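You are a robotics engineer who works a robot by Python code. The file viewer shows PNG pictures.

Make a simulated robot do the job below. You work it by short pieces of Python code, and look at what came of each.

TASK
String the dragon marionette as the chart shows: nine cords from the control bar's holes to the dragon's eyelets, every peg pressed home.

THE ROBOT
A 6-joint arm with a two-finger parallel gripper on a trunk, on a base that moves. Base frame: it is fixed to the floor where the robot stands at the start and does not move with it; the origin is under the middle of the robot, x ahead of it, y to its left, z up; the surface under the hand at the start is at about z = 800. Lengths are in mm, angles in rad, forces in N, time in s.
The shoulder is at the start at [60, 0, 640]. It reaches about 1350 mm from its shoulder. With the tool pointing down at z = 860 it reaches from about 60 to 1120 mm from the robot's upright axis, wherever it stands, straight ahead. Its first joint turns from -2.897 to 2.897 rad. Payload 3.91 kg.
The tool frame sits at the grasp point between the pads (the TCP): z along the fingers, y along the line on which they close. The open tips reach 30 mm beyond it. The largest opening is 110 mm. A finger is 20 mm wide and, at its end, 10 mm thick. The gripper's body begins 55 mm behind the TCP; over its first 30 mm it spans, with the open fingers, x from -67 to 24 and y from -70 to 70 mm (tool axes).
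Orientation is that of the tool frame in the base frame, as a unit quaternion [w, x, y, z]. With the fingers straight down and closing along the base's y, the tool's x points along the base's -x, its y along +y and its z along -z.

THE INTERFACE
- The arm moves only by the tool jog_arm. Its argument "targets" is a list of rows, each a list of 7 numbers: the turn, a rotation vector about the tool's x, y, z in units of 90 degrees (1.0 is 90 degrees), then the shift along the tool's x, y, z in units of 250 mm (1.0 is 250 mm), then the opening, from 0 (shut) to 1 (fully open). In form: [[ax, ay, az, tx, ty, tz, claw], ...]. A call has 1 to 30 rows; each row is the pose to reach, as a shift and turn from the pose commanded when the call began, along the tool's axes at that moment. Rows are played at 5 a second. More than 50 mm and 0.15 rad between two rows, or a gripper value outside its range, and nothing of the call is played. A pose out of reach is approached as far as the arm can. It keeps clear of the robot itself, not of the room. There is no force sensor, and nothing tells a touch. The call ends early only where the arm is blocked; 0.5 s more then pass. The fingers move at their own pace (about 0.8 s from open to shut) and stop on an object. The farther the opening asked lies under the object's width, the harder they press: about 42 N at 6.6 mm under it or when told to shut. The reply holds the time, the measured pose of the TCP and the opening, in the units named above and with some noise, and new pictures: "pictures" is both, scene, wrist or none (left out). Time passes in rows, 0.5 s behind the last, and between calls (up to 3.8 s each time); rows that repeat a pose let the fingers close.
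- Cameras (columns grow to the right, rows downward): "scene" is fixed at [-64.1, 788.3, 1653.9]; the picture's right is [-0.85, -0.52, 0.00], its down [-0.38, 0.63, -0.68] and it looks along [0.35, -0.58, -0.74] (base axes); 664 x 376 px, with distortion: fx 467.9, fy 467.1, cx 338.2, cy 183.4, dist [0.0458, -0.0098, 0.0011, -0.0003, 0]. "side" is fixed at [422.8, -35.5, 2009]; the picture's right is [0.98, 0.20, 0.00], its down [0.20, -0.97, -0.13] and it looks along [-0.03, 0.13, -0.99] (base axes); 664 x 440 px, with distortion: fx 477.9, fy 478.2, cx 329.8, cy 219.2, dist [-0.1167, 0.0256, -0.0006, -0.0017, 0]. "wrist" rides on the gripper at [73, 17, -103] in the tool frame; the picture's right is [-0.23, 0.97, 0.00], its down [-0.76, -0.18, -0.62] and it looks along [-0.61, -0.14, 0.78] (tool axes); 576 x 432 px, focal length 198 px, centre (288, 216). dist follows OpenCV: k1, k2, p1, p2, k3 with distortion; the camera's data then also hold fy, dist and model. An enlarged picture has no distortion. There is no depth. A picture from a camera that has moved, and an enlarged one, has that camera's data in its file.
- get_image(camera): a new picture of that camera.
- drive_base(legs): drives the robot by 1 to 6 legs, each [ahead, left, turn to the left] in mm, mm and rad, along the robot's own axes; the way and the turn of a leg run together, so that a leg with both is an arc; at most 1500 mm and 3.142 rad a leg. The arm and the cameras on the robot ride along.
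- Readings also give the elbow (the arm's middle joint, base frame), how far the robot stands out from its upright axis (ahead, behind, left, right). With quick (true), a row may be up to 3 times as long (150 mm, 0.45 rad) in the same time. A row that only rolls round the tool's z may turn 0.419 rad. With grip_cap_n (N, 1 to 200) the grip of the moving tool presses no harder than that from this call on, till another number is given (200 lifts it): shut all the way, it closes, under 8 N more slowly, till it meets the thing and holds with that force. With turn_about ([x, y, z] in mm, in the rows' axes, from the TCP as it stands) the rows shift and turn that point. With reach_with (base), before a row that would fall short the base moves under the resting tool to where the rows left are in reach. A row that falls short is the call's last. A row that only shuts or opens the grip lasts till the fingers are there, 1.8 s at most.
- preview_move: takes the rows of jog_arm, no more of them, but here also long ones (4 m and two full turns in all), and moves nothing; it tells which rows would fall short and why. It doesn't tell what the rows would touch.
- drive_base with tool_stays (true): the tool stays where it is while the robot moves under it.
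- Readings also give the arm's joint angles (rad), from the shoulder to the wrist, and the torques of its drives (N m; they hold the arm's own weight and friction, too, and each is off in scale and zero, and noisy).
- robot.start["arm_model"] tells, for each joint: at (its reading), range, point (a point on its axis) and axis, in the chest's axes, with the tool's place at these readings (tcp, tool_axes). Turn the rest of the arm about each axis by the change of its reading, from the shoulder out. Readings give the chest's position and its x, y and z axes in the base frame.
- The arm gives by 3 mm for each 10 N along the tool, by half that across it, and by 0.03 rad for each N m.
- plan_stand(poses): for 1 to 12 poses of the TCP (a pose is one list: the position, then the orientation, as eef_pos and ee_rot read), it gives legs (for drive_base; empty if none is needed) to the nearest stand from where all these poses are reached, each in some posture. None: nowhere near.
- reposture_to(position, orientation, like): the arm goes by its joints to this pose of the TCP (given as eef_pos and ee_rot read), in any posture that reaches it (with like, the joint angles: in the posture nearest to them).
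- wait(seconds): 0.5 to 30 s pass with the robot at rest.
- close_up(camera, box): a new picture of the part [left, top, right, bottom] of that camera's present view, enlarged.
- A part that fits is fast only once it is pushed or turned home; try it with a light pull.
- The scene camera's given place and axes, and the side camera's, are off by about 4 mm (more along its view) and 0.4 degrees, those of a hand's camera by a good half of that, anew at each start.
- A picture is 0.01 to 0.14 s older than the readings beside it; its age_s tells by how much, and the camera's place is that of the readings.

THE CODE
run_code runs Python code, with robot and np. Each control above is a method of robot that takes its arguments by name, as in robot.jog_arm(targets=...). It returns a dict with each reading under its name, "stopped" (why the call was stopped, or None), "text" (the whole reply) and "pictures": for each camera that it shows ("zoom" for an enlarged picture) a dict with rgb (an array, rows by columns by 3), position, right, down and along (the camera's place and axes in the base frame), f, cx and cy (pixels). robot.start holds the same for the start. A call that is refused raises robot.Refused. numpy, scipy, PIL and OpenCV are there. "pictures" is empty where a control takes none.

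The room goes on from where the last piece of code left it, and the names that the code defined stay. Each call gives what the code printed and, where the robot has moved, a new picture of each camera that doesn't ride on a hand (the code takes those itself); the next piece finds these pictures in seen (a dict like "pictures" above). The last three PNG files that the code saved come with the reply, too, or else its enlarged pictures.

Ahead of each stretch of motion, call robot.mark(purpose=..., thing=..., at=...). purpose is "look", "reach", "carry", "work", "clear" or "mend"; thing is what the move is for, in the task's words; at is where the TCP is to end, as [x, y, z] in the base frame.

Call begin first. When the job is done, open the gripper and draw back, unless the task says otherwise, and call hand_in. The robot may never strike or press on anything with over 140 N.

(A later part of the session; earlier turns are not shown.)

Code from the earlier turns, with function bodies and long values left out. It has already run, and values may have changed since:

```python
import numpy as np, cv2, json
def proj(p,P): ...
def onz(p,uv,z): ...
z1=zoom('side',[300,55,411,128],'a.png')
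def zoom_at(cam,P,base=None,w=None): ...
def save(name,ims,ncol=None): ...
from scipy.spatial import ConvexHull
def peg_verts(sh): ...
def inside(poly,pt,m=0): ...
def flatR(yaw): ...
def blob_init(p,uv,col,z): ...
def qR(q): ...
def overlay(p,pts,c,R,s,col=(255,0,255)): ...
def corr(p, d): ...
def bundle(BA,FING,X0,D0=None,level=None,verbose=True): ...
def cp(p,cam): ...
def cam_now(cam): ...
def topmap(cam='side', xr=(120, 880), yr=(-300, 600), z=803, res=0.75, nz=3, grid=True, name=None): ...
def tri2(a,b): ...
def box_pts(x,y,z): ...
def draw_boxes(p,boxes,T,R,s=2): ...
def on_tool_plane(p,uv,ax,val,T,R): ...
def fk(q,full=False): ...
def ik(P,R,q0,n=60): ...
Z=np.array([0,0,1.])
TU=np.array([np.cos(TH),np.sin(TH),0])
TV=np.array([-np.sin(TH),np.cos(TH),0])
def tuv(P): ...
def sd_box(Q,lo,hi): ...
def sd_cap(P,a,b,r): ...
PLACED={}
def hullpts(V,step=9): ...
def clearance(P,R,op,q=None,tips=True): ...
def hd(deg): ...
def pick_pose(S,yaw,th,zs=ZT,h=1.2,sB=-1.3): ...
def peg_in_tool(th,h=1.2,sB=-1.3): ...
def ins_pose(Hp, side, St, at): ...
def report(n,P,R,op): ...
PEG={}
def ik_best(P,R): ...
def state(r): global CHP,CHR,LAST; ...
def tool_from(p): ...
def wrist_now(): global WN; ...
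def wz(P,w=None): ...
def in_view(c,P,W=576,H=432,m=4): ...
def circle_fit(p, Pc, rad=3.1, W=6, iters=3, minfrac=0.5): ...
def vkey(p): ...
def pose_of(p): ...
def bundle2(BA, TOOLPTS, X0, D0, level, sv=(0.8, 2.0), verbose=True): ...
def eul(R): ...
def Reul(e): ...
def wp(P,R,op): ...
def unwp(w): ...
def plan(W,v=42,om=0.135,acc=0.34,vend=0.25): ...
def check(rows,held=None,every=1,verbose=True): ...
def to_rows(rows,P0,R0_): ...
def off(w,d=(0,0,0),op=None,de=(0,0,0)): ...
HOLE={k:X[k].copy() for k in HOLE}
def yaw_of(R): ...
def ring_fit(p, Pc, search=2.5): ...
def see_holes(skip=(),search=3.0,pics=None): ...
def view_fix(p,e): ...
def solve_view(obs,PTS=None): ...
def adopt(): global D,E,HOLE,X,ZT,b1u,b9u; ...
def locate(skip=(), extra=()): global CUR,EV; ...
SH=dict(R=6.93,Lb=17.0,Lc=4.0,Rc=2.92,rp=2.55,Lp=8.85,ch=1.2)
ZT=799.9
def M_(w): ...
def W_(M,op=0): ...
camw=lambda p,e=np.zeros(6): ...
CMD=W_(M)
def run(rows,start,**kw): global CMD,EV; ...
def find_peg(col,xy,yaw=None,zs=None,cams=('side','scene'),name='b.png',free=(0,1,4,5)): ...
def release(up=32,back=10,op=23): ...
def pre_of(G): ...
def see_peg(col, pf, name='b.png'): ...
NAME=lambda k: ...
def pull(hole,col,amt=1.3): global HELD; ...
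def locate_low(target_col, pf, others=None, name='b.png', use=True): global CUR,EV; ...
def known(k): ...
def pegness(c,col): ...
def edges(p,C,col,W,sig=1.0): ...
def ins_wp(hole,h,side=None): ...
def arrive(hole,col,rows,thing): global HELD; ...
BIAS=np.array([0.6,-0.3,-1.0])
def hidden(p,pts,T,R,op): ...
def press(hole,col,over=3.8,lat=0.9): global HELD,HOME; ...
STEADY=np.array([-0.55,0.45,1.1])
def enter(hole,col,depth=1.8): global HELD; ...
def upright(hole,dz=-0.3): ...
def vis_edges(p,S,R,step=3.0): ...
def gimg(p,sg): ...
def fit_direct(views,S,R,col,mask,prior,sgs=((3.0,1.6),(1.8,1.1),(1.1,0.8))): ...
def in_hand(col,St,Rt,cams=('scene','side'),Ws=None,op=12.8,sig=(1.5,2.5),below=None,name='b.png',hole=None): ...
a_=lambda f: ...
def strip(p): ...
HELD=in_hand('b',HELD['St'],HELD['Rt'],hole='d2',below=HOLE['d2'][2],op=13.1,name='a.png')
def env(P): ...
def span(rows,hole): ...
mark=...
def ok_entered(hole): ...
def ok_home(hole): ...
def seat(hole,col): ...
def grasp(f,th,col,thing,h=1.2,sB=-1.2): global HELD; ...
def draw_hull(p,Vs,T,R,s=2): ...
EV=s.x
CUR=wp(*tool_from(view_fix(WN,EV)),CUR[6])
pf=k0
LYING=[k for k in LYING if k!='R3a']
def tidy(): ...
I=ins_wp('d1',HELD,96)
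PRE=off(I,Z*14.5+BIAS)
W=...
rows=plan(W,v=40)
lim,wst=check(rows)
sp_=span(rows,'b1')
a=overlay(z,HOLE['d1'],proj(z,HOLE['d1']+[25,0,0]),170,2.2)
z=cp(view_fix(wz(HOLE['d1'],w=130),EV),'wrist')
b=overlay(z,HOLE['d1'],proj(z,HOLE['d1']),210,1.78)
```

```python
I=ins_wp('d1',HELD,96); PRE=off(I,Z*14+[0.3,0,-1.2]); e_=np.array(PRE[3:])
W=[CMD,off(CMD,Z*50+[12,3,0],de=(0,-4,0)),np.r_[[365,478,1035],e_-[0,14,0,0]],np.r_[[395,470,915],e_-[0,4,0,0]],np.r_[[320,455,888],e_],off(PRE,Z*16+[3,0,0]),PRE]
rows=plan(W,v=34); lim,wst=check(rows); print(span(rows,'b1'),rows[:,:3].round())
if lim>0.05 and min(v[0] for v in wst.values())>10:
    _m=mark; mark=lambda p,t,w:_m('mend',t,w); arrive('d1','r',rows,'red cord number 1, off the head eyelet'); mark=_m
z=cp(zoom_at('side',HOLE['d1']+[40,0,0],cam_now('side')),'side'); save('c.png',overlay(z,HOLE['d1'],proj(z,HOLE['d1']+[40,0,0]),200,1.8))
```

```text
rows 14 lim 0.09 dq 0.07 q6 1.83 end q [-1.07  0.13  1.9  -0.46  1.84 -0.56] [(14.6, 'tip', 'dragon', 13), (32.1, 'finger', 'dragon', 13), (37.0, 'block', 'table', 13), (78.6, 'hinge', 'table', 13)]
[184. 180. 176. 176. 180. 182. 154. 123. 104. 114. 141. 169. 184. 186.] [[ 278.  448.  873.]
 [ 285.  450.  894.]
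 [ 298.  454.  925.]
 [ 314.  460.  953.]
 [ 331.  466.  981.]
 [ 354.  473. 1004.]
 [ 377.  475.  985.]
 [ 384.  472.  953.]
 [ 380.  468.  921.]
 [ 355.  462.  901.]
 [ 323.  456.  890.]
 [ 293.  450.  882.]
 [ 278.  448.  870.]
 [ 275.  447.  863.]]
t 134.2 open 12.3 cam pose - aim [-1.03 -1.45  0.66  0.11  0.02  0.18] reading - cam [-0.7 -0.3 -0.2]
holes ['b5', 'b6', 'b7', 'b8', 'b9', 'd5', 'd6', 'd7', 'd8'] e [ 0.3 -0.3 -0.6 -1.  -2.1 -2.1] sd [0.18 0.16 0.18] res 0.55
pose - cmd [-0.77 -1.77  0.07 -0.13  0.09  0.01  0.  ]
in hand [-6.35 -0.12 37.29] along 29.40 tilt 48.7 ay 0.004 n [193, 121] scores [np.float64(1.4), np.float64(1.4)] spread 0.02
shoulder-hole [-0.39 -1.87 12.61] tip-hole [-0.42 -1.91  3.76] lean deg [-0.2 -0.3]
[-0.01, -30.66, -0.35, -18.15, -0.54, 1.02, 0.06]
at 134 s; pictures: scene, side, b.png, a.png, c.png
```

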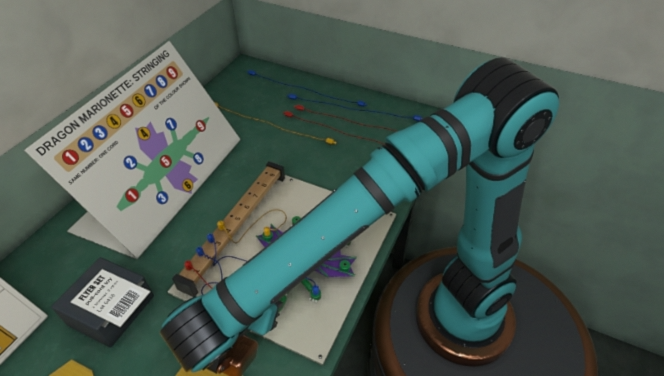

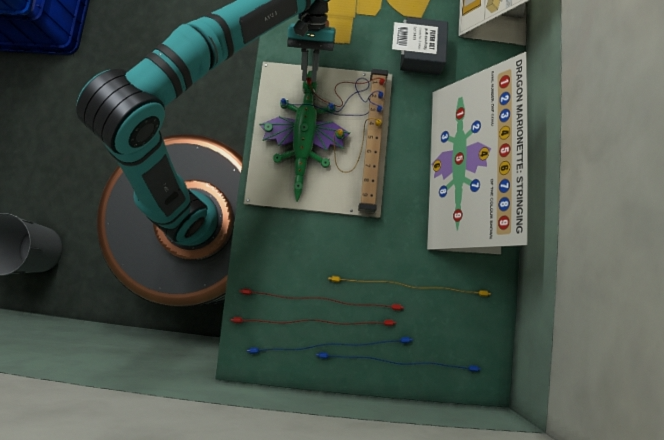

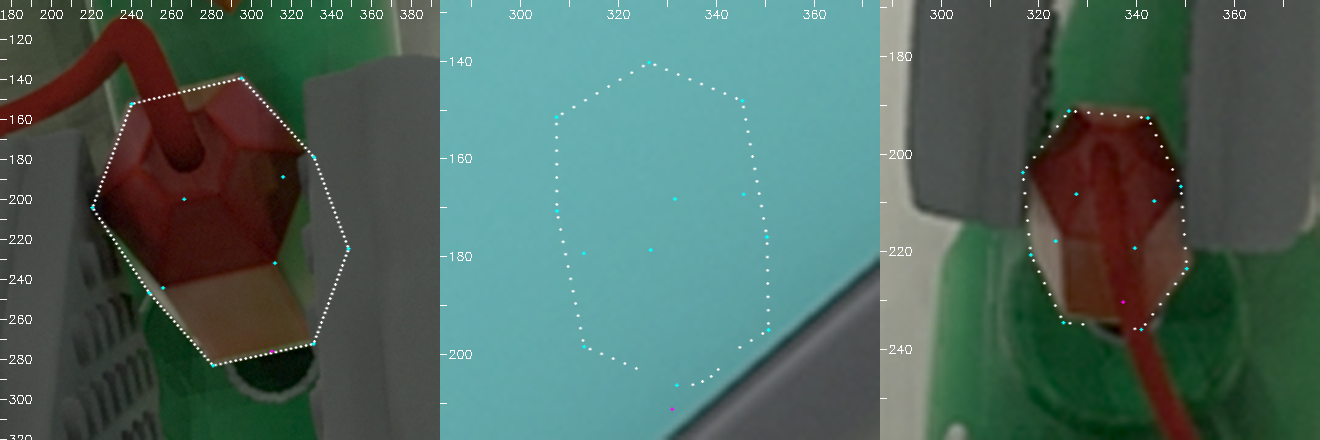

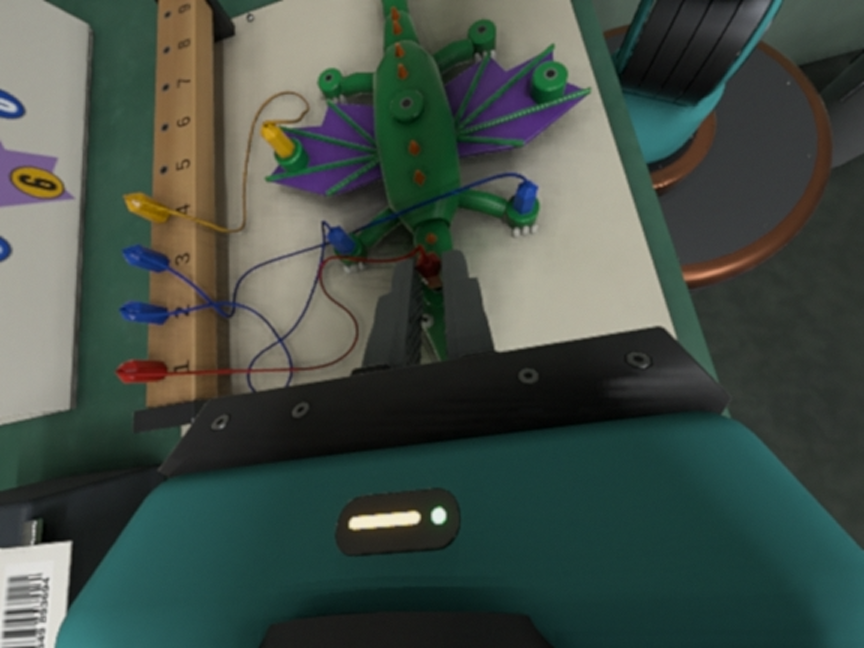

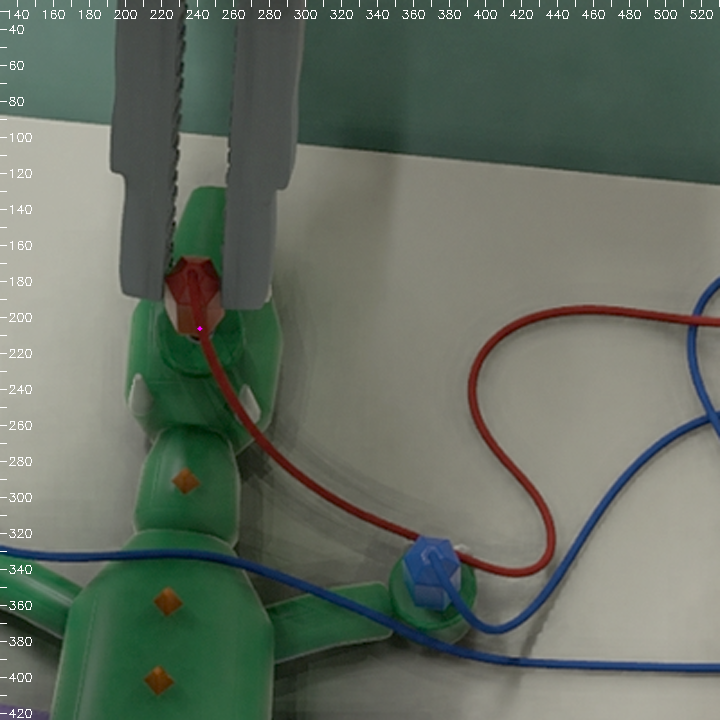

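```python
ok=seat('d1','r'); print(ok)
```

```text
--enter
t 134.9 open 12.3 cam pose - aim [-0.78 -1.13  0.7   0.08  0.29 -0.01] reading - cam [ 1.  -1.1  0.5]
holes ['b5', 'b6', 'b7', 'b8', 'd5', 'd6', 'd7', 'd8'] e [ 0.2 -0.2  0.4  0.7 -1.6 -1.6] sd [0.18 0.16 0.19] res 0.26
pose - cmd [-0.62 -1.28  1.09 -0.12  0.26 -0.15  0.  ] expected [-0.61 -0.11  0.84]
in hand [-6.62 -0.2  36.5 ] along 27.92 tilt 51.5 ay -0.008 n [193, 103] scores [np.float64(1.43), np.float64(1.31), np.float64(1.43)] spread 0.69
shoulder-hole [ 0.01 -0.41  7.6 ] tip-hole [ 0.06 -0.01 -1.24] lean deg [0.3 2.6]
[-1.08, -30.32, -0.32, -17.66, -0.17, 1.11, 0.02]
entered True
--press
shift [0.04 0.87 0.  ]
t 136.0 open 12.3 cam pose - aim [-0.86 -1.99  4.05  0.04  0.88 -0.07] reading - cam [-0.2 -2.   1.3]
holes ['b5', 'b6', 'b7', 'b8', 'd5', 'd6', 'd7'] e [ 0.2  0.2  0.6  1.4 -1.9 -1.2] sd [0.18 0.18 0.19] res 0.31
pose - cmd [-0.65 -1.81  4.64 -0.16  0.81 -0.24  0.  ]
in hand [-6.24 -0.18 36.14] along 27.56 tilt 51.1 ay -0.006 n [198, 101] scores [np.float64(1.41), np.float64(1.23), np.float64(1.41)] spread 0.52
shoulder-hole [-0.   -0.11 -0.2 ] tip-hole [ 0.05  0.15 -9.05] lean deg [0.3 1.7]
[-3.19, -25.24, -0.09, -16.15, 1.22, -0.95, 0.02]
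home True
--pull
t 136.5 open 12.3 cam pose - aim [-1.24 -2.47 -0.76  0.09  0.45  0.15] reading - cam [ 0.1 -1.1  0.1]
holes ['b5', 'b6', 'b7', 'b8', 'd5', 'd6', 'd7'] e [ 0.5  1.1 -0.6 -0.1 -2.8  0.6] sd [0.18 0.18 0.19] res 0.27
pose - cmd [-0.69 -1.41 -1.34 -0.05  0.47 -0.09  0.  ] rise [-0.04  0.4  -0.04]
in hand [-6.18 -0.31 36.81] along 28.47 tilt 49.8 ay -0.009 n [195, 103] scores [np.float64(1.39), np.float64(1.39), np.float64(1.39)] spread 0.02
shoulder-hole [ 0.13 -0.2  -0.62] tip-hole [ 0.21 -0.08 -9.47] lean deg [0.5 0.8]
[-1.48, -31.78, -0.33, -19.76, -0.05, 0.96, -0.16]
home True
True
at 137 s; pictures: scene, side, b.png
```

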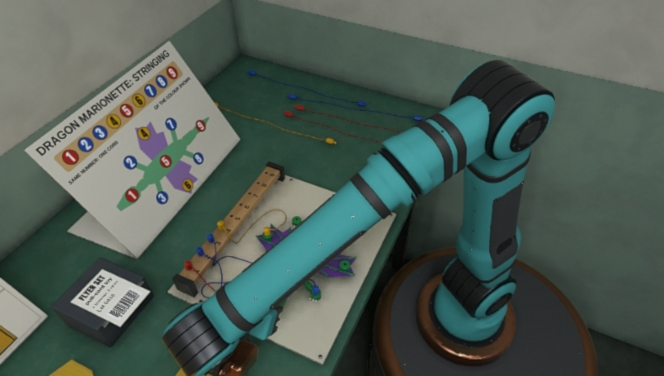

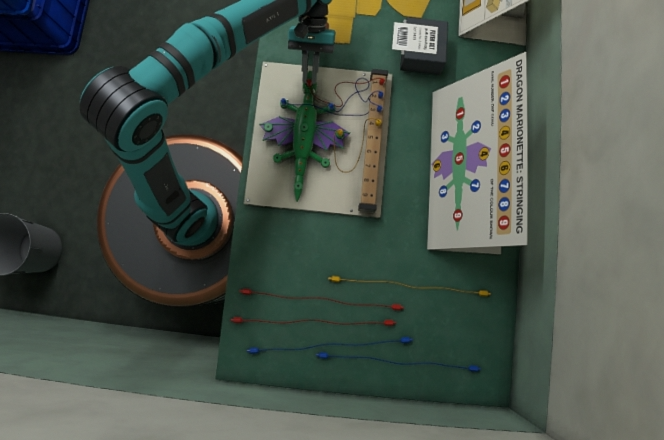

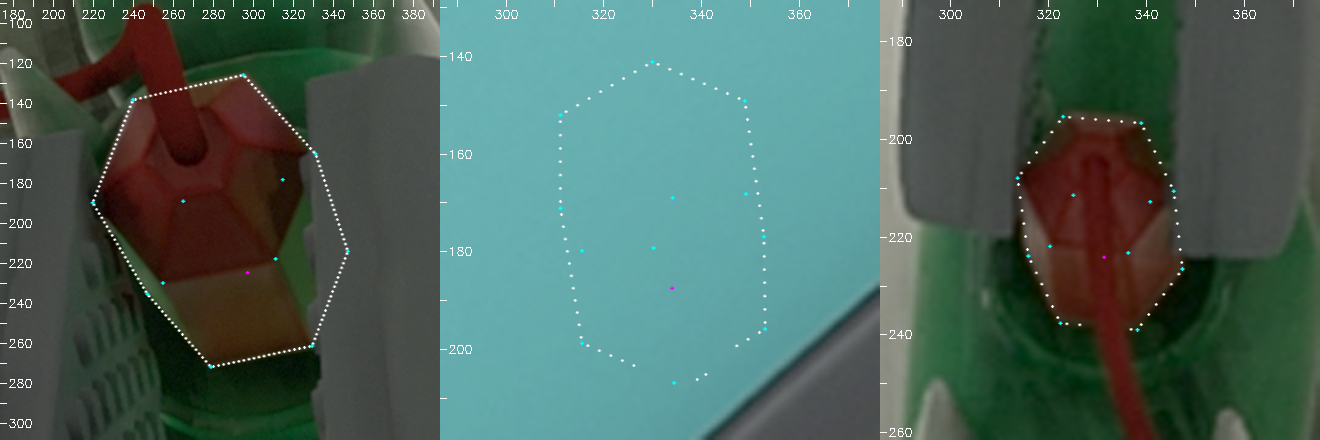

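```python
pf=find_peg('r',PEG['R1b'][0]-hd(6)*9,yaw=6,cams=('side',),name=None); print(PEG['R1b'])
for th in (47,50):
    St,at=peg_in_tool(th)
    for sd_ in (-84,-60): report('%d   d5 %d'%(th,sd_),*ins_pose(HOLE['d5'],sd_,St,at),23)
G=wp(*pick_pose(pf['S'],yaw_of(pf['R']),49,ZT,h=1.2),27); PRE=pre_of(G)
w0,w1=release(back=8)
W=[w0,off(w1,Z*45,de=(0,-4,0)),np.r_[430,240,975,50,0,0,27],off(PRE,Z*85-hd(G[3])*25+[0,30,0],de=(6,10,0)),PRE]
rows=np.vstack([w0,plan(W)]); lim,wst=check(rows)
if lim>0.05:
    mark('reach','peg of the red cord for number 5',PRE); r=run(rows,CMD); f=locate_low('r',pf)
```

```text
peg [615.7 -59.4 805.9] yaw 6.3 pitch 0.0 n [54] rms 0.28
(array([615.858, -59.413, 805.938]), np.float64(6.333096813431992))
47   d5 -84 [-0.27 -0.34  2.33  0.83  1.16  1.38] lim 0.23 [(4.4, 'tip', 'dragon'), (9.5, 'block', 'dragon'), (19.4, 'finger', 'spikes'), (58.6, 'body', 'dragon')]
47   d5 -60 [-0.28 -0.21  2.24  0.74  1.4   1.09] lim 0.33 [(4.3, 'tip', 'dragon'), (15.5, 'block', 'dragon'), (17.0, 'finger', 'spikes'), (59.1, 'body', 'pegs')]
50   d5 -84 [-0.29 -0.34  2.32  0.77  1.14  1.43] lim 0.25 [(4.6, 'tip', 'dragon'), (15.3, 'block', 'dragon'), (20.1, 'finger', 'spikes'), (61.5, 'body', 'dragon')]
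50   d5 -60 [-0.3  -0.22  2.23  0.69  1.38  1.12] lim 0.34 [(4.2, 'tip', 'dragon'), (17.8, 'finger', 'spikes'), (20.6, 'block', 'dragon'), (60.6, 'body', 'pegs')]
rows 22 lim 0.17 dq 0.19 q6 0.37 end q [ 0.31 -0.06  2.2   1.04  0.37 -1.3 ] [(3.9, 'tip', 'pegs', 0), (15.4, 'finger', 'pegs', 0), (25.2, 'block', 'table', 0), (40.1, 'cam', 'table', 21)]
t 142.4 open 27.4 cam pose - aim [-1.5  -0.21 -2.36 -0.28  0.26  0.3 ] reading - cam [ 0.9 -0.9  1.1]
used ['t', 'R2b', 'B3b'] e0 [ 0.6 -0.1  1.4] e [ 0.4 -0.1  0.7 -0.4 -0.7  0.1] res [ 0.  -0.1  0.   0.3 -0.2 -0.7]
seen - map [-1.31 -0.03  0.42] yaw 6.2 n 121 rms 0.43 pose - cmd [-1.1 -0.3 -1.7 -0.2  0.2  0.3  0. ]
at 142 s; pictures: scene, side, b.png
```

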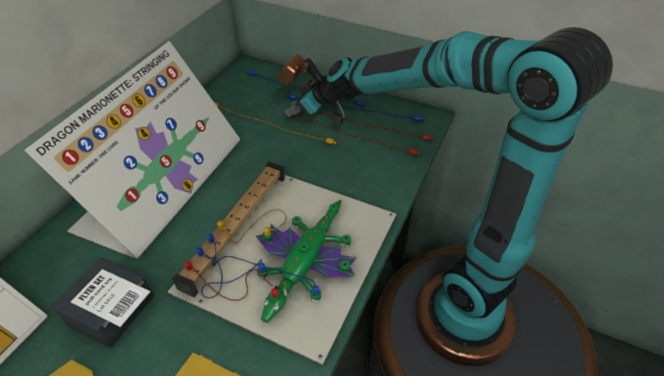

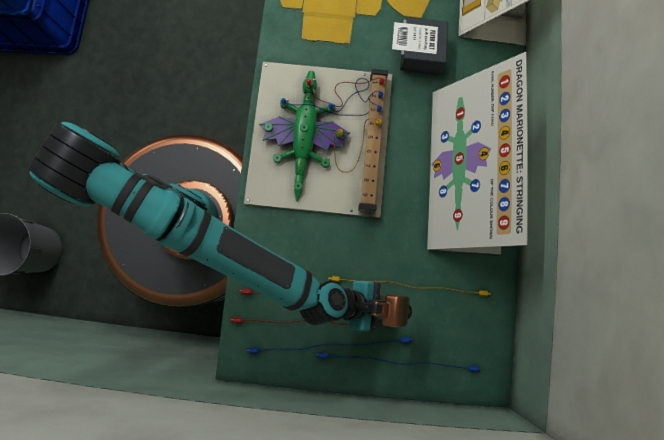

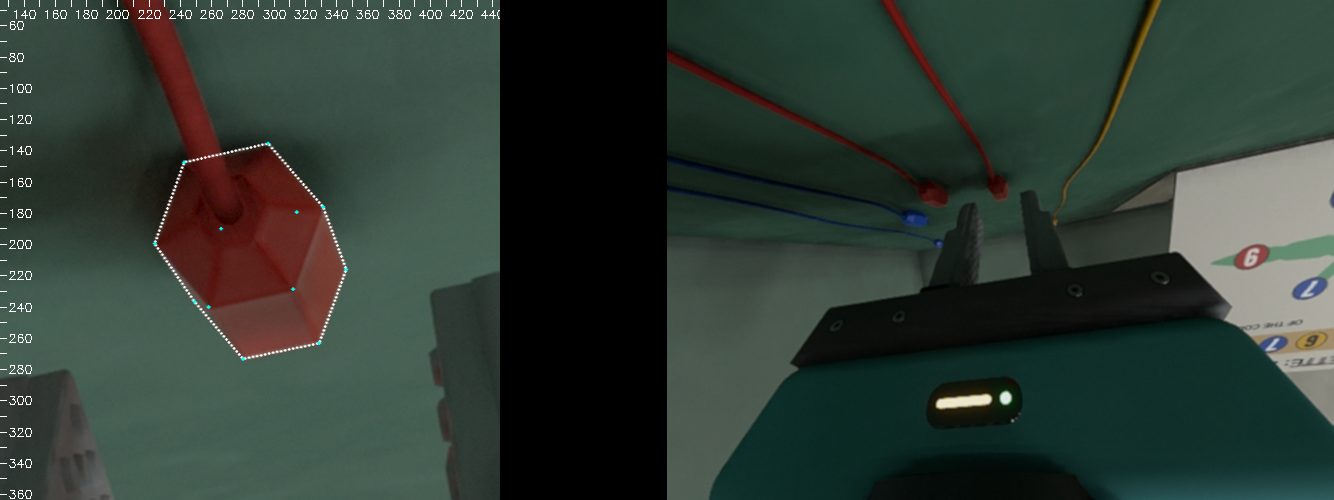

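```python
import inspect
def grasp(f,th,col,thing,h=1.1,sB=-1.1):
    global HELD
    G=wp(*pick_pose(f['S'],yaw_of(f['R']),th,f['S'][2]-6.0,h=h,sB=sB),CUR[6]); G[3]=(G[3]-CUR[3]+180)%360-180+CUR[3]
    err=CUR-CMD; pe=STEADY+0.65*(err[:3]-STEADY); A=off(G,-pe); S0=off(CMD,op=CUR[6])
    rows=np.vstack([plan([S0,off(A,Z*6),A],v=12),off(A,op=0)])
    mark('reach',thing,G); r=run(rows,CMD)
    Pg,Rg=unwp(G); HELD=in_hand(col,Rg.T@(f['S']-Pg),Rg.T@f['R'],cams=(),sig=(0.4,1.5),op=r['opening']+0.3)
    s=Rg.T@(f['S']-Pg); a=HELD['Rt'][:,2]; HELD['gap']=(HELD['St']-[-10,0,30])@a; HELD['depth']=(np.array([10,0,30])-HELD['St'])@np.array([a[2],0,-a[0]])
    print('planned',np.round(s,2),'finger corner to shoulder %.1f'%HELD['gap'],'tip past the axis %.1f'%HELD['depth']); tidy()
    return 11.3<r['opening']<13.6 and 0.2<HELD['gap']<3.5 and HELD['depth']>3
def enter(hole,col,depth=1.8):
    global HELD
    I=ins_wp(hole,HELD); I[3]=CUR[3]; err=CUR-CMD
    P,R=unwp(I); I[:3]+=HOLE[hole]-(P+R@(HELD['St']+HELD['Rt'][:,2]*4)+Z*4)
    pe=STEADY+0.4*(err[:3]-STEADY)
    A=I.copy(); A[:3]+=Z*(SH['Lp']-depth)-pe; A[3:6]-=err[3:6]*0.5; A[6]=0
    A1=A.copy(); A1[2]=min(CMD[2]-0.5,A[2]+depth+1.2)
    mark('work','peg into '+NAME(hole),A); r=run(np.array([A1,A]),CMD)
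    locate((hole,)); print('pose - cmd',np.round(CUR-CMD,2),'expected',np.round(pe,2))
    HELD=in_hand(col,HELD['St'],HELD['Rt'],hole=hole,below=HOLE[hole][2],op=r['opening']+0.3); print(r['joint torques'])
ok=grasp(pf,49,'r','peg of the red cord for number 5'); LYING=[k for k in LYING if not k.startswith('R1')]
I=ins_wp('d5',HELD,-66); PRE=off(I,Z*14.5+BIAS); report('ins',*unwp(I),23)
W=[CMD,off(CMD,Z*80-hd(CMD[3])*35,de=(0,8,0)),np.r_[470,-45,1020,-10,-15,0,0],np.r_[360,140,1000,-45,22,0,0],np.r_[295,305,940,-64,38,0,0],off(PRE,Z*40),PRE]
rows=plan(W,v=34); lim,wst=check(rows)
if ok and lim>0.05 and min(v[0] for v in wst.values())>8: arrive('d5','r',rows,'red cord to eyelet 5')
```

```text
t 144.1 open 12.4 cam pose - aim [-0.3   1.24  0.83  0.31  0.09 -0.44] reading - cam [ 0.5 -0.4  0.9]
in hand [-1.53 -0.   38.07] along 29.72 tilt 41.0 ay 0.001 n [198] scores [np.float64(1.38), np.float64(1.37)] spread 0.28
planned [-3.03  0.   37.52] finger corner to shoulder 0.5 tip past the axis 3.4
ins [-0.28 -0.24  2.25  0.73  1.33  1.18] lim 0.31 [(3.7, 'tip', 'dragon'), (15.5, 'block', 'dragon'), (17.1, 'finger', 'spikes'), (60.7, 'body', 'dragon')]
rows 24 lim 0.29 dq 0.24 q6 0.36 end q [-0.28 -0.25  2.23  0.73  1.35  1.2 ] [(12.1, 'tip', 'table', 0), (26.9, 'finger', 'table', 0), (27.8, 'block', 'dragon', 23), (37.6, 'cam', 'table', 0)]
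t 149.8 open 12.4 cam pose - aim [-0.77  0.71  2.18  0.24 -0.21 -0.07] reading - cam [ 1.2 -0.3 -0.3]
holes ['b5', 'd6'] e [ 0.4 -0.6 -0.3 -0.2 -0.2 -1.1] sd [0.38 0.16 0.16] res 0.05
pose - cmd [-0.32  0.1   1.89  0.19 -0.23 -0.06  0.  ]
in hand [-2.09 -0.04 38.9 ] along 30.73 tilt 41.0 ay 0.005 n [203, 176, 103] scores [np.float64(1.56), np.float64(1.56)] spread 0.01
shoulder-hole [ 0.29 -0.07 14.39] tip-hole [ 0.33 -0.09  5.54] lean deg [ 0.3 -0.1]
[0.0, -8.63, -0.59, -19.17, 0.7, 0.48, -0.05]
at 150 s; pictures: scene, side, b.png, a.png
```

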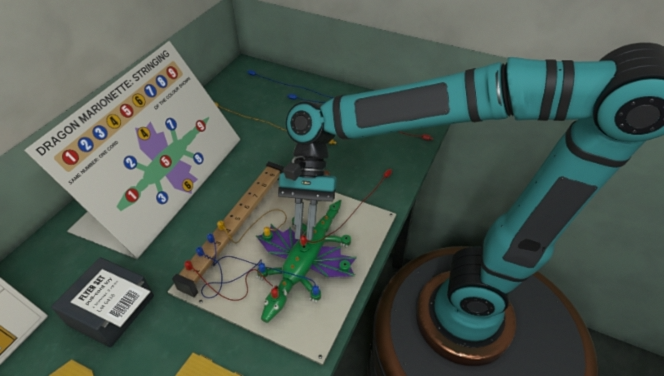

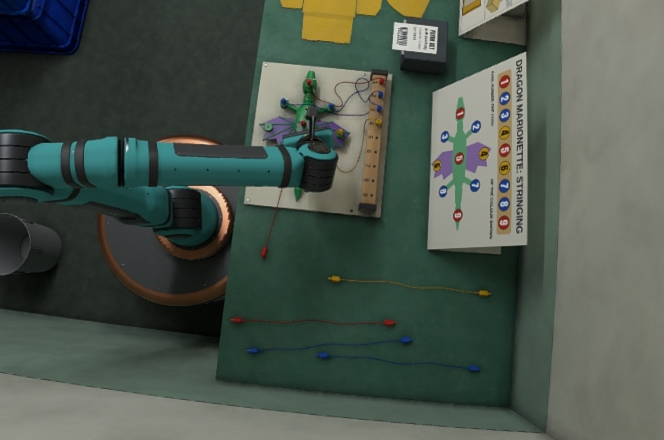

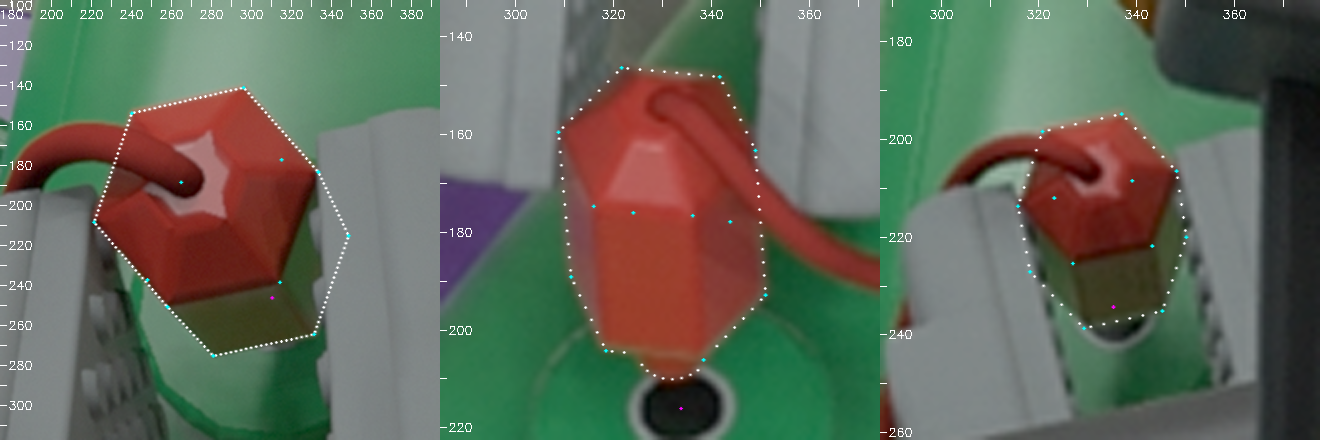

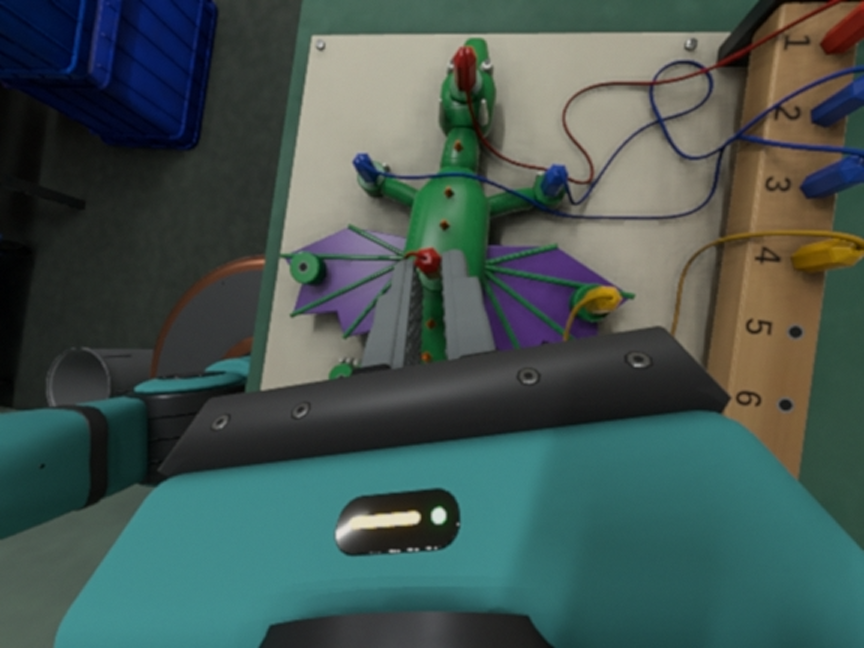

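```python
RES=0.2
def patch(p,C,hw):
    g=np.arange(-hw,hw+1e-6,RES); G_=C+g[:,None,None]*TU+g[None,:,None]*TV; q=proj(p,G_).astype(np.float32)
    return cv2.remap(cv2.GaussianBlur(p['rgb'],(0,0),0.6)[...,0].astype(np.float32),q[...,0],q[...,1],cv2.INTER_LINEAR,borderMode=cv2.BORDER_REPLICATE)
DIG={'n%d'%i:HOLE['b%d'%i]-TU*15.5-Z*0.1 for i in range(1,10)}; DT={}
for k,C in DIG.items():
    p_=cp(z1,'side') if k in('n1','n2','n3') else cp(zoom_at('scene',C,cam_now('scene')),'scene')
    DT[k]=patch(p_,C,7.0)
save('c.png',[np.dstack([cv2.resize(DT[k],None,fx=1.6,fy=1.6).clip(0,255).astype(np.uint8)]*3) for k in DT])
_see0=see_holes
def see_holes(skip=(),search=3.0,pics=None):
    c=cp(WN,'wrist'); T,R=tool_from(WN); out=[]
    body=proj(c,T+box_pts((-20,22),(-56,56),(-85,-55))@R.T); body=body[ConvexHull(body).vertices]
    for k in HOLE:
        if k in skip or k in PLACED or not in_view(c,HOLE[k],m=7) or inside(body,proj(c,HOLE[k]),2): continue
        z=wz(HOLE[k]); pc=cp(z,'wrist'); f=ring_fit(pc,HOLE[k],search)
        if f is not None: out.append(('wrist',strip(z),k,f[0],0.35))
    if len(out)<7:
      for k,C in DIG.items():
        if not in_view(c,C,m=12) or inside(body,proj(c,C),6): continue
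        z=wz(C); pc=cp(z,'wrist'); m=cv2.matchTemplate(cv2.GaussianBlur(patch(pc,C,10.4),(0,0),1.2),DT[k],cv2.TM_CCOEFF_NORMED); i,j=np.unravel_index(m.argmax(),m.shape)
        if m.max()<0.9 or min(i,j)==0 or max(i,j)==len(m)-1: continue
        di=0.5*(m[i-1,j]-m[i+1,j])/(m[i-1,j]-2*m[i,j]+m[i+1,j]); dj=0.5*(m[i,j-1]-m[i,j+1])/(m[i,j-1]-2*m[i,j]+m[i,j+1]); c0=(len(m)-1)/2
        out.append(('wrist',strip(z),k,proj(pc,C+(i+di-c0)*RES*TU+(j+dj-c0)*RES*TV),0.7))
    return out
def locate(skip=(),extra=()):
    global EV,CUR
    obs=see_holes(skip); pts={**HOLE,**DIG}
    EV,sd_,res_=solve_view(obs,pts) if obs else (np.zeros(6),np.ones(6),np.zeros(1))
    T,R=tool_from(view_fix(WN,EV)); CUR=wp(T,R,CUR[6])
    print('marks',' '.join(o[2] for o in obs),'e',np.round(EV,1),'sd',np.round(sd_[:3],2),'res %.2f'%abs(res_).max())
    return obs
locate(('d5',)); HELD=in_hand('r',HELD['St'],HELD['Rt'],hole='d5',op=12.7)
ok=seat('d5','r'); print(ok)
P=onz(cam_now('side'),(264,253),806); pf=find_peg('r',P,cams=('side',),name='a.png')
```

```text
marks b5 b6 d6 n1 n3 n5 e [ 0.5 -0.6 -0.3 -0.3  0.3 -1.1] sd [0.19 0.09 0.12] res 0.86
in hand [-2.15 -0.11 39.07] along 30.91 tilt 41.0 ay 0.002 n [201, 177, 105] scores [np.float64(1.56), np.float64(1.56)] spread 0.02
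shoulder-hole [ 0.26 -0.05 14.24] tip-hole [ 0.28 -0.07  5.39] lean deg [ 0.1 -0.1]
--enter
t 150.6 open 12.4 cam pose - aim [-1.15  0.17  1.23  0.21 -0.13  0.01] reading - cam [ 1.2 -0.9  0.6]
marks b5 b6 d6 n1 n3 n5 n6 e [ 0.6 -0.8  0.8 -0.1  0.2 -1. ] sd [0.16 0.09 0.11] res 1.01
pose - cmd [-0.55 -0.62  1.99  0.14 -0.14 -0.01  0.  ] expected [-0.43  0.31  1.42]
in hand [-1.75  0.11 39.15] along 31.43 tilt 39.2 ay 0.014 n [198, 173, 100] scores [np.float64(1.54), np.float64(1.54), np.float64(1.54)] spread 0.03
shoulder-hole [-0.07 -0.52  7.82] tip-hole [-0.06 -0.22 -1.02] lean deg [0.1 1.9]
[0.87, -8.31, -0.36, -18.52, 0.41, 0.46, -0.15]
entered True
--press
shift [0.08 0.82 0.  ]
t 151.6 open 12.4 cam pose - aim [-1.93 -0.03  4.31  0.14  0.2   0.07] reading - cam [ 0.2 -1.   1.1]
marks b5 b6 b7 d6 n3 n5 n6 e [ 1.4 -1.2  0.8 -0.7  0.4 -0.6] sd [0.15 0.09 0.11] res 0.68
pose - cmd [-0.55 -1.2   5.11  0.08  0.17  0.03  0.  ]
in hand [-1.76 -0.05 39.1 ] along 31.35 tilt 39.4 ay 0.005 n [197, 171, 96] scores [np.float64(1.53), np.float64(1.53), np.float64(1.53)] spread 0.02
shoulder-hole [-0.13 -0.36 -0.21] tip-hole [-0.19 -0.07 -9.06] lean deg [-0.4  1.9]
[-0.61, -3.42, -0.58, -11.3, -1.31, 0.08, -0.12]
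home True
--pull
t 152.4 open 12.4 cam pose - aim [-1.24 -0.15 -1.58  0.2  -0.38  0.16] reading - cam [-0.6 -0.7  0.5]
marks b5 b6 d6 n3 n5 n6 e [ 0.6 -0.9  0.3 -1.   1.3 -2.1] sd [0.18 0.09 0.11] res 0.60
pose - cmd [-0.58 -1.09 -1.28  0.   -0.4   0.04  0.  ] rise [-0.03  0.11  0.02]
in hand [-1.8  -0.02 39.06] along 31.26 tilt 39.5 ay 0.007 n [198, 169, 96] scores [np.float64(1.53), np.float64(1.38), np.float64(1.53)] spread 1.60
shoulder-hole [-0.09 -0.32 -0.2 ] tip-hole [-0.1  -0.14 -9.05] lean deg [-0.   1.2]
[-1.48, -11.86, -0.6, -19.39, 1.53, 1.93, -0.13]
home True
True
peg [252.5  -3.  805.9] yaw -95.2 pitch 0.0 n [59] rms 0.16
at 152 s; pictures: scene, side, c.png, b.png, a.png
```

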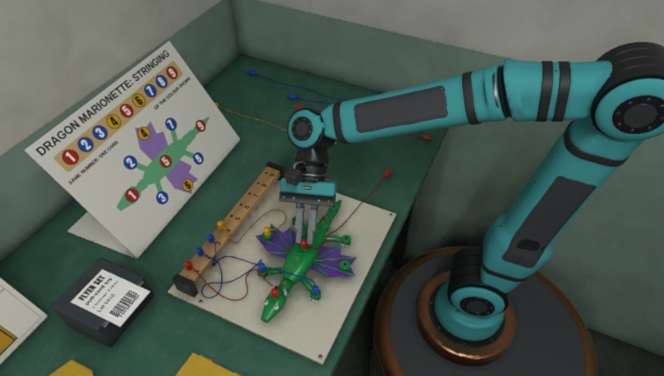

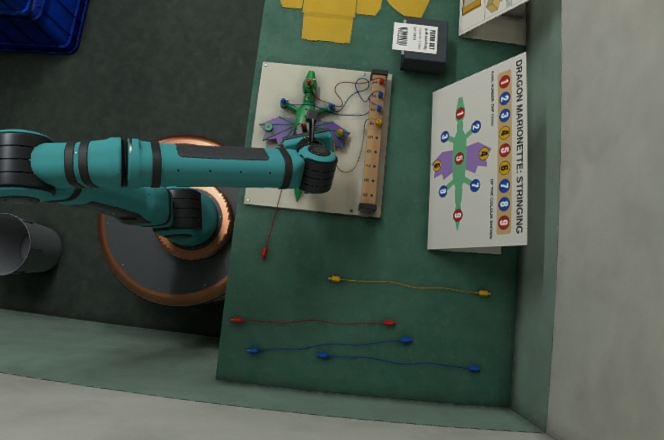

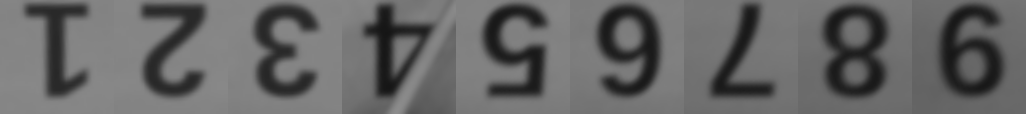

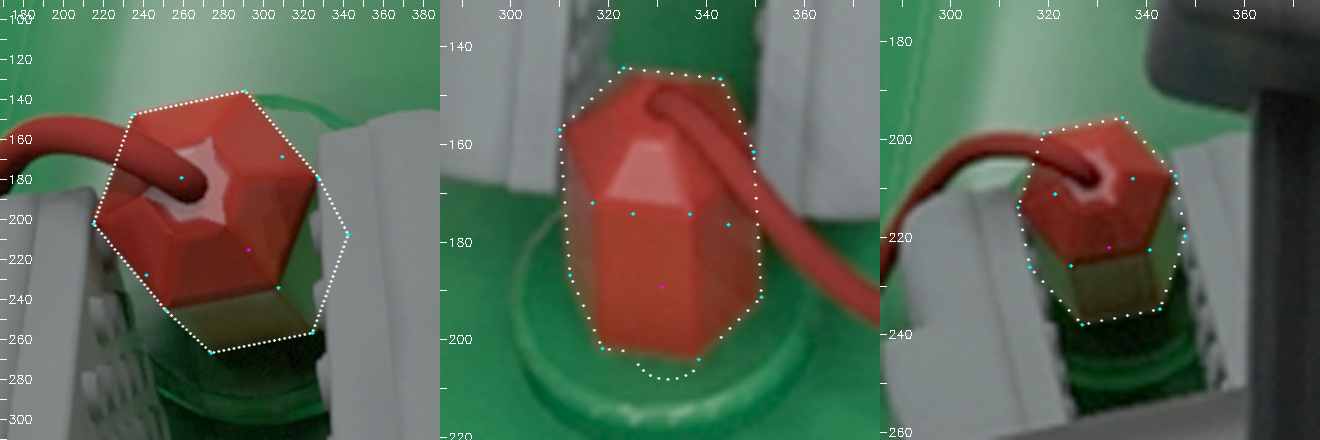

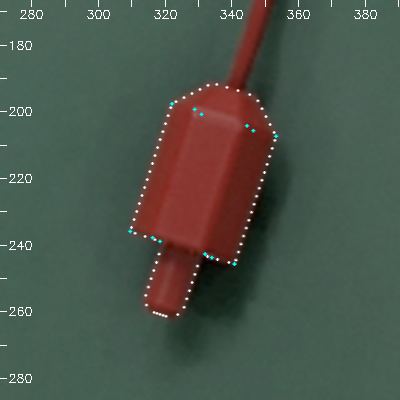

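```python
for th in (44,47): report('pick %d'%th,*pick_pose(pf['S'],yaw_of(pf['R']),th,ZT),28)
G=wp(*pick_pose(pf['S'],yaw_of(pf['R']),45,ZT,h=1.2),28); PRE=pre_of(G)
w0,w1=release(back=10)
W=[w0,off(w1,Z*30),np.r_[280,150,945,-82,-5,0,28],off(PRE,Z*65-hd(G[3])*12,de=(0,4,0)),PRE]
rows=np.vstack([w0,plan(W)]); lim,wst=check(rows)
if lim>0.05:
    mark('reach','second peg of the red cord for number 5',PRE); r=run(rows,CMD); f=locate_low('r',pf)
```

```text
pick 44 [-0.3  -0.36  2.45 -0.71  1.44  2.2 ] lim 0.11 [(1.2, 'tip', 'table'), (17.0, 'finger', 'table'), (17.4, 'cam', 'dragon'), (51.2, 'body', 'board')]
pick 47 [-0.32 -0.34  2.46 -0.74  1.47  2.23] lim 0.10 [(1.2, 'tip', 'table'), (8.8, 'cam', 'dragon'), (16.2, 'finger', 'table'), (47.1, 'body', 'board')]
rows 17 lim 0.13 dq 0.12 q6 1.33 end q [-0.32 -0.36  2.43 -0.71  1.48  2.2 ] [(3.7, 'tip', 'pegs', 0), (15.2, 'finger', 'pegs', 0), (17.1, 'block', 'dragon', 0), (29.5, 'cam', 'dragon', 16)]
t 156.6 open 27.5 cam pose - aim [-1.67 -1.42 -0.15  0.01  0.05  0.08] reading - cam [ 0.2 -0.9 -0.3]
used ['t', 'Y2a'] e0 [0.5 0.3 0.2] e [ 0.6  0.1  0.2 -0.4 -0.3 -1. ] res [ 0.1 -0.1 -0.1  0.2]
seen - map [0.29 1.87 0.8 ] yaw -95.3 n 127 rms 0.17 pose - cmd [-1.1 -1.4  0.1 -0.1  0.   0.1  0. ]
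at 157 s; pictures: scene, side, b.png
```

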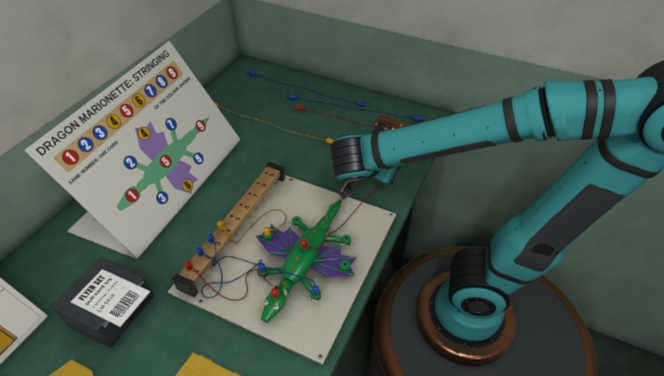

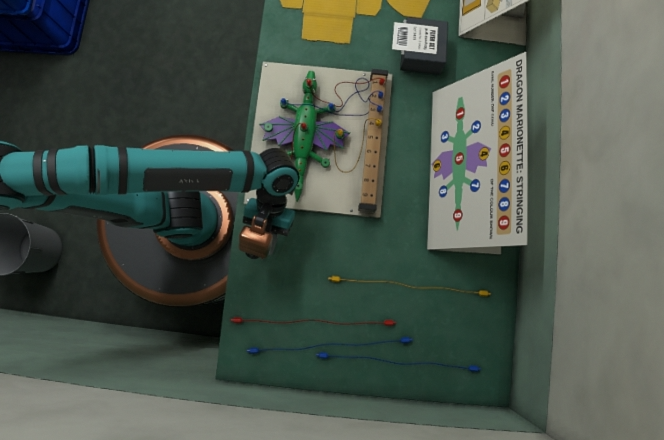

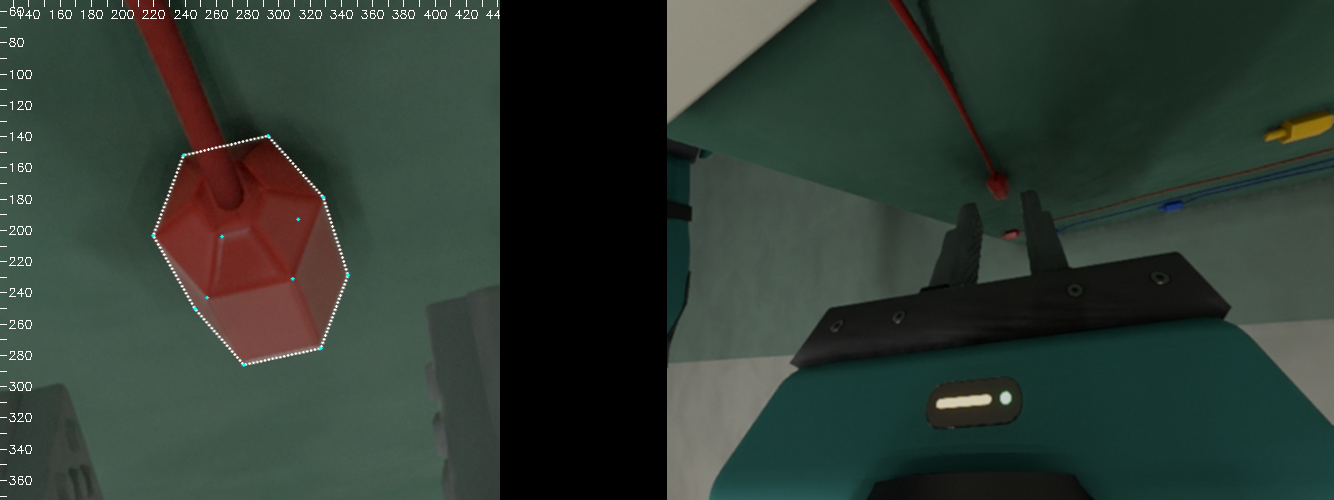

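```python
ok=grasp(pf,45,'r','second peg of the red cord for number 5')
I=ins_wp('b5',HELD,-42); PRE=off(I,Z*14+BIAS); report('ins',*unwp(I),22)
W=[CMD,off(CMD,Z*110+[3,8,0],de=(3,5,0)),np.r_[300,130,1110,-78,-12,0,0],np.r_[385,370,1180,-55,22,0,0],np.r_[415,390,1030,-45,40,0,0],np.r_[415,372,915,-42,I[4],0,0],off(PRE,Z*24+[-6,3,0]),PRE]
rows=plan(W,v=40); lim,wst=check(rows); sp_=span(rows,'d5'); print(sp_)
if ok and lim>0.05 and min(v[0] for v in wst.values())>8 and sp_[4:].max()<328: arrive('b5','r',rows,'red cord to bar hole 5')
```

```text
t 158.3 open 12.4 cam pose - aim [-0.06  0.05 -0.6   0.07 -0.03  0.05] reading - cam [-1.6 -1.1  1.1]
in hand [-4.94  0.02 37.27] along 29.75 tilt 45.2 ay 0.007 n [196] scores [np.float64(1.32), np.float64(1.32)] spread 0.21
planned [-4.24 -0.   37.31] finger corner to shoulder 1.5 tip past the axis 5.4
ins [-0.24  0.18  1.83  0.63  1.63  0.85] lim 0.38 [(0.9, 'tip', 'bar'), (16.4, 'finger', 'bar'), (35.0, 'block', 'table'), (50.8, 'body', 'bar')]
rows 25 lim 0.13 dq 0.11 q6 1.46 end q [-0.24  0.18  1.82  0.63  1.65  0.86] [(13.9, 'tip', 'bar', 24), (28.7, 'cam', 'dragon', 0), (29.4, 'finger', 'bar', 24), (38.7, 'block', 'bar', 22)]
[317. 311. 302. 294. 289. 287. 287. 288. 289. 291. 293. 297. 301. 306. 308. 300. 274. 246. 218. 191. 166. 157. 174. 184. 186.]
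t 163.8 open 12.4 cam pose - aim [-1.44  0.43 -0.14  0.01 -0.08 -0.16] reading - cam [-1.  -0.5 -0.2]
marks d6 d7 d8 d9 n1 n2 e [-0.1 -1.   0.5 -1.   1.6 -0.9] sd [0.09 0.25 0.15] res 0.33
pose - cmd [-1.56 -0.54  0.33 -0.14 -0.05 -0.31  0.  ]
in hand [-5.   -0.02 37.44] along 29.99 tilt 45.1 ay 0.001 n [196, 179, 72] scores [np.float64(1.47), np.float64(1.47)] spread 0.01
shoulder-hole [-0.98 -0.74 13.17] tip-hole [-1.01 -0.74  4.32] lean deg [-0.2 -0. ]
[0.72, -33.84, -0.33, -19.14, 0.79, 0.82, -0.04]
at 164 s; pictures: scene, side, b.png, a.png
```

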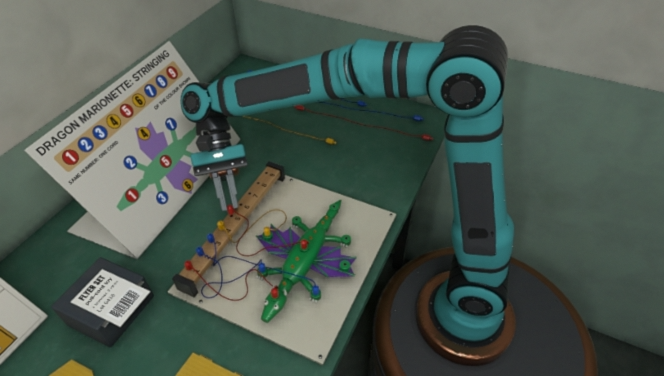

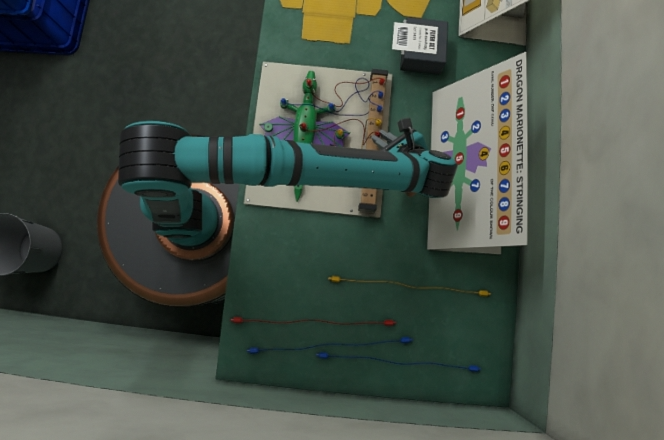

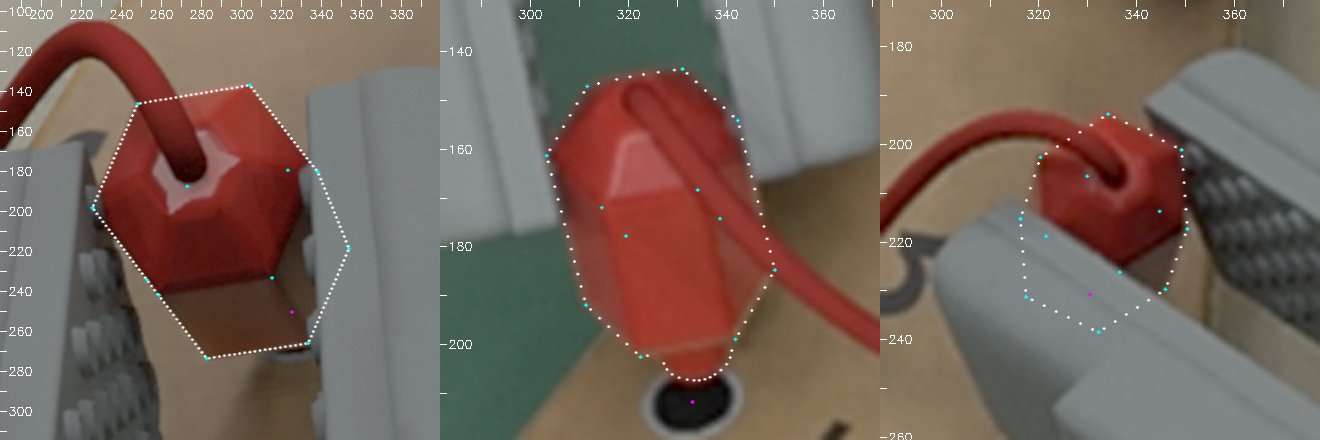

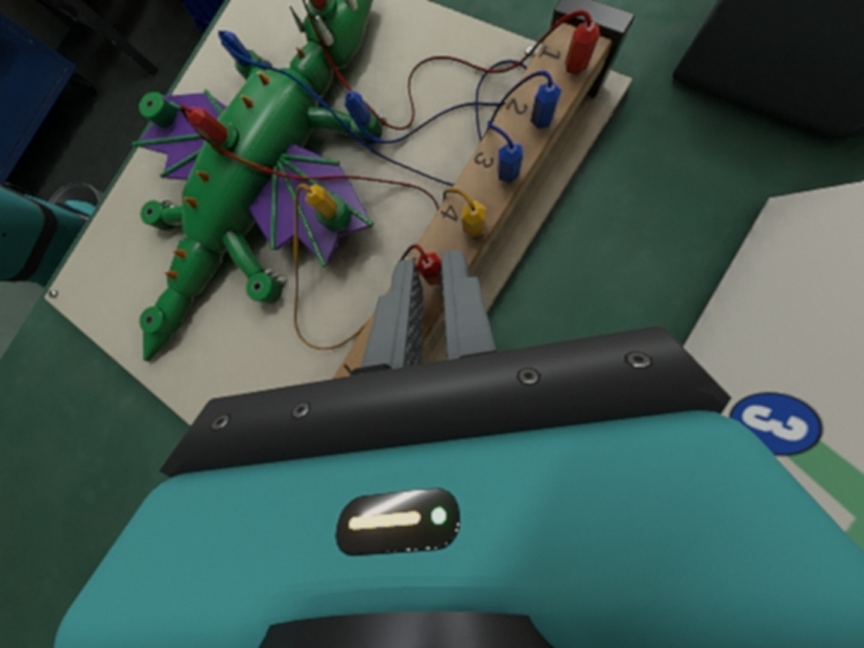

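```python
ok=seat('b5','r'); print(ok)
pf=find_peg('y',PEG['Y2b'][0]-hd(6)*9,yaw=6,cams=('side',),name=None); print(PEG['Y2b'])
St,at=peg_in_tool(49)
for sd_ in (-84,-70,-55): report('   d6 %d'%sd_,*ins_pose(HOLE['d6'],sd_,St,at),23)
G=wp(*pick_pose(pf['S'],yaw_of(pf['R']),49,ZT,h=1.2),28); PRE=pre_of(G); report('pick',*unwp(G),28)
w0,w1=release(back=4,op=22)
W=[w0,off(w1,Z*35),np.r_[560,90,960,-18,5,0,28],np.r_[730,15,915,0,-35,0,28],off(PRE,Z*45-hd(G[3])*15,de=(0,3,0)),PRE]
rows=np.vstack([w0,plan(W)]); lim,wst=check(rows); print(wst)
```

```text
--enter
t 164.5 open 12.4 cam pose - aim [-1.42  0.83  0.81  0.09  0.16 -0.3 ] reading - cam [ 0.3 -2.   0.9]
marks d6 d7 d8 d9 n1 n2 e [ 0.2 -0.8  1.  -0.5 -0.1 -1.9] sd [0.08 0.25 0.14] res 0.46
pose - cmd [-1.16  0.06  1.79 -0.03  0.14 -0.32  0.  ] expected [-0.96  0.06  0.79]
in hand [-5.07  0.11 37.21] along 29.62 tilt 45.7 ay 0.010 n [196, 166, 71] scores [np.float64(1.4), np.float64(1.4), np.float64(1.4)] spread 0.06
shoulder-hole [ 0.02 -0.04  8.15] tip-hole [ 0.12 -0.04 -0.7 ] lean deg [0.7 0. ]
[1.25, -33.05, -0.37, -18.36, 0.38, 0.68, -0.05]
entered False
False
peg [826.9  18.  805.9] yaw 6.1 pitch -0.0 n [52] rms 0.31
(array([827.022,  17.957, 805.916]), np.float64(5.9809140326443))
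   d6 -84 [-0.33 -0.52  2.45  0.78  1.15  1.49] lim 0.11 [(4.6, 'tip', 'dragon'), (24.2, 'finger', 'dragon'), (26.6, 'block', 'board'), (57.2, 'body', 'dragon')]
   d6 -70 [-0.32 -0.44  2.41  0.75  1.29  1.28] lim 0.16 [(4.6, 'tip', 'dragon'), (18.9, 'block', 'dragon'), (24.2, 'finger', 'dragon'), (48.5, 'body', 'dragon')]
   d6 -55 [-0.34 -0.36  2.36  0.69  1.41  1.09] lim 0.21 [(-0.4, 'block', 'dragon'), (4.6, 'tip', 'dragon'), (24.2, 'finger', 'dragon'), (42.9, 'body', 'pegs')]
pick [ 0.11  0.26  1.84  0.69  0.25 -0.82] lim 0.73 [(1.2, 'tip', 'table'), (15.6, 'finger', 'table'), (24.1, 'cam', 'table'), (38.6, 'body', 'chart')]
rows 20 lim 0.27 dq 0.19 q6 0.27 end q [ 0.11  0.24  1.83  0.64  0.27 -0.76] [(7.3, 'tip', 'bar', 0), (22.8, 'finger', 'bar', 0), (38.0, 'body', 'chart', 17), (38.6, 'block', 'bar', 0)]
{'body': (38.0, 'chart', 17), 'block': (38.6, 'bar', 0), 'hinge': (64.9, 'chart', 0), 'cam': (40.1, 'table', 19), 'tip': (7.3, 'bar', 0), 'finger': (22.8, 'bar', 0), 'wrist': (62.7, 'chart', 19), 'fore': (95.3, 'chart', 0), 'upper': (80.6, 'table', 19)}
at 164 s; pictures: scene, side, b.png
```

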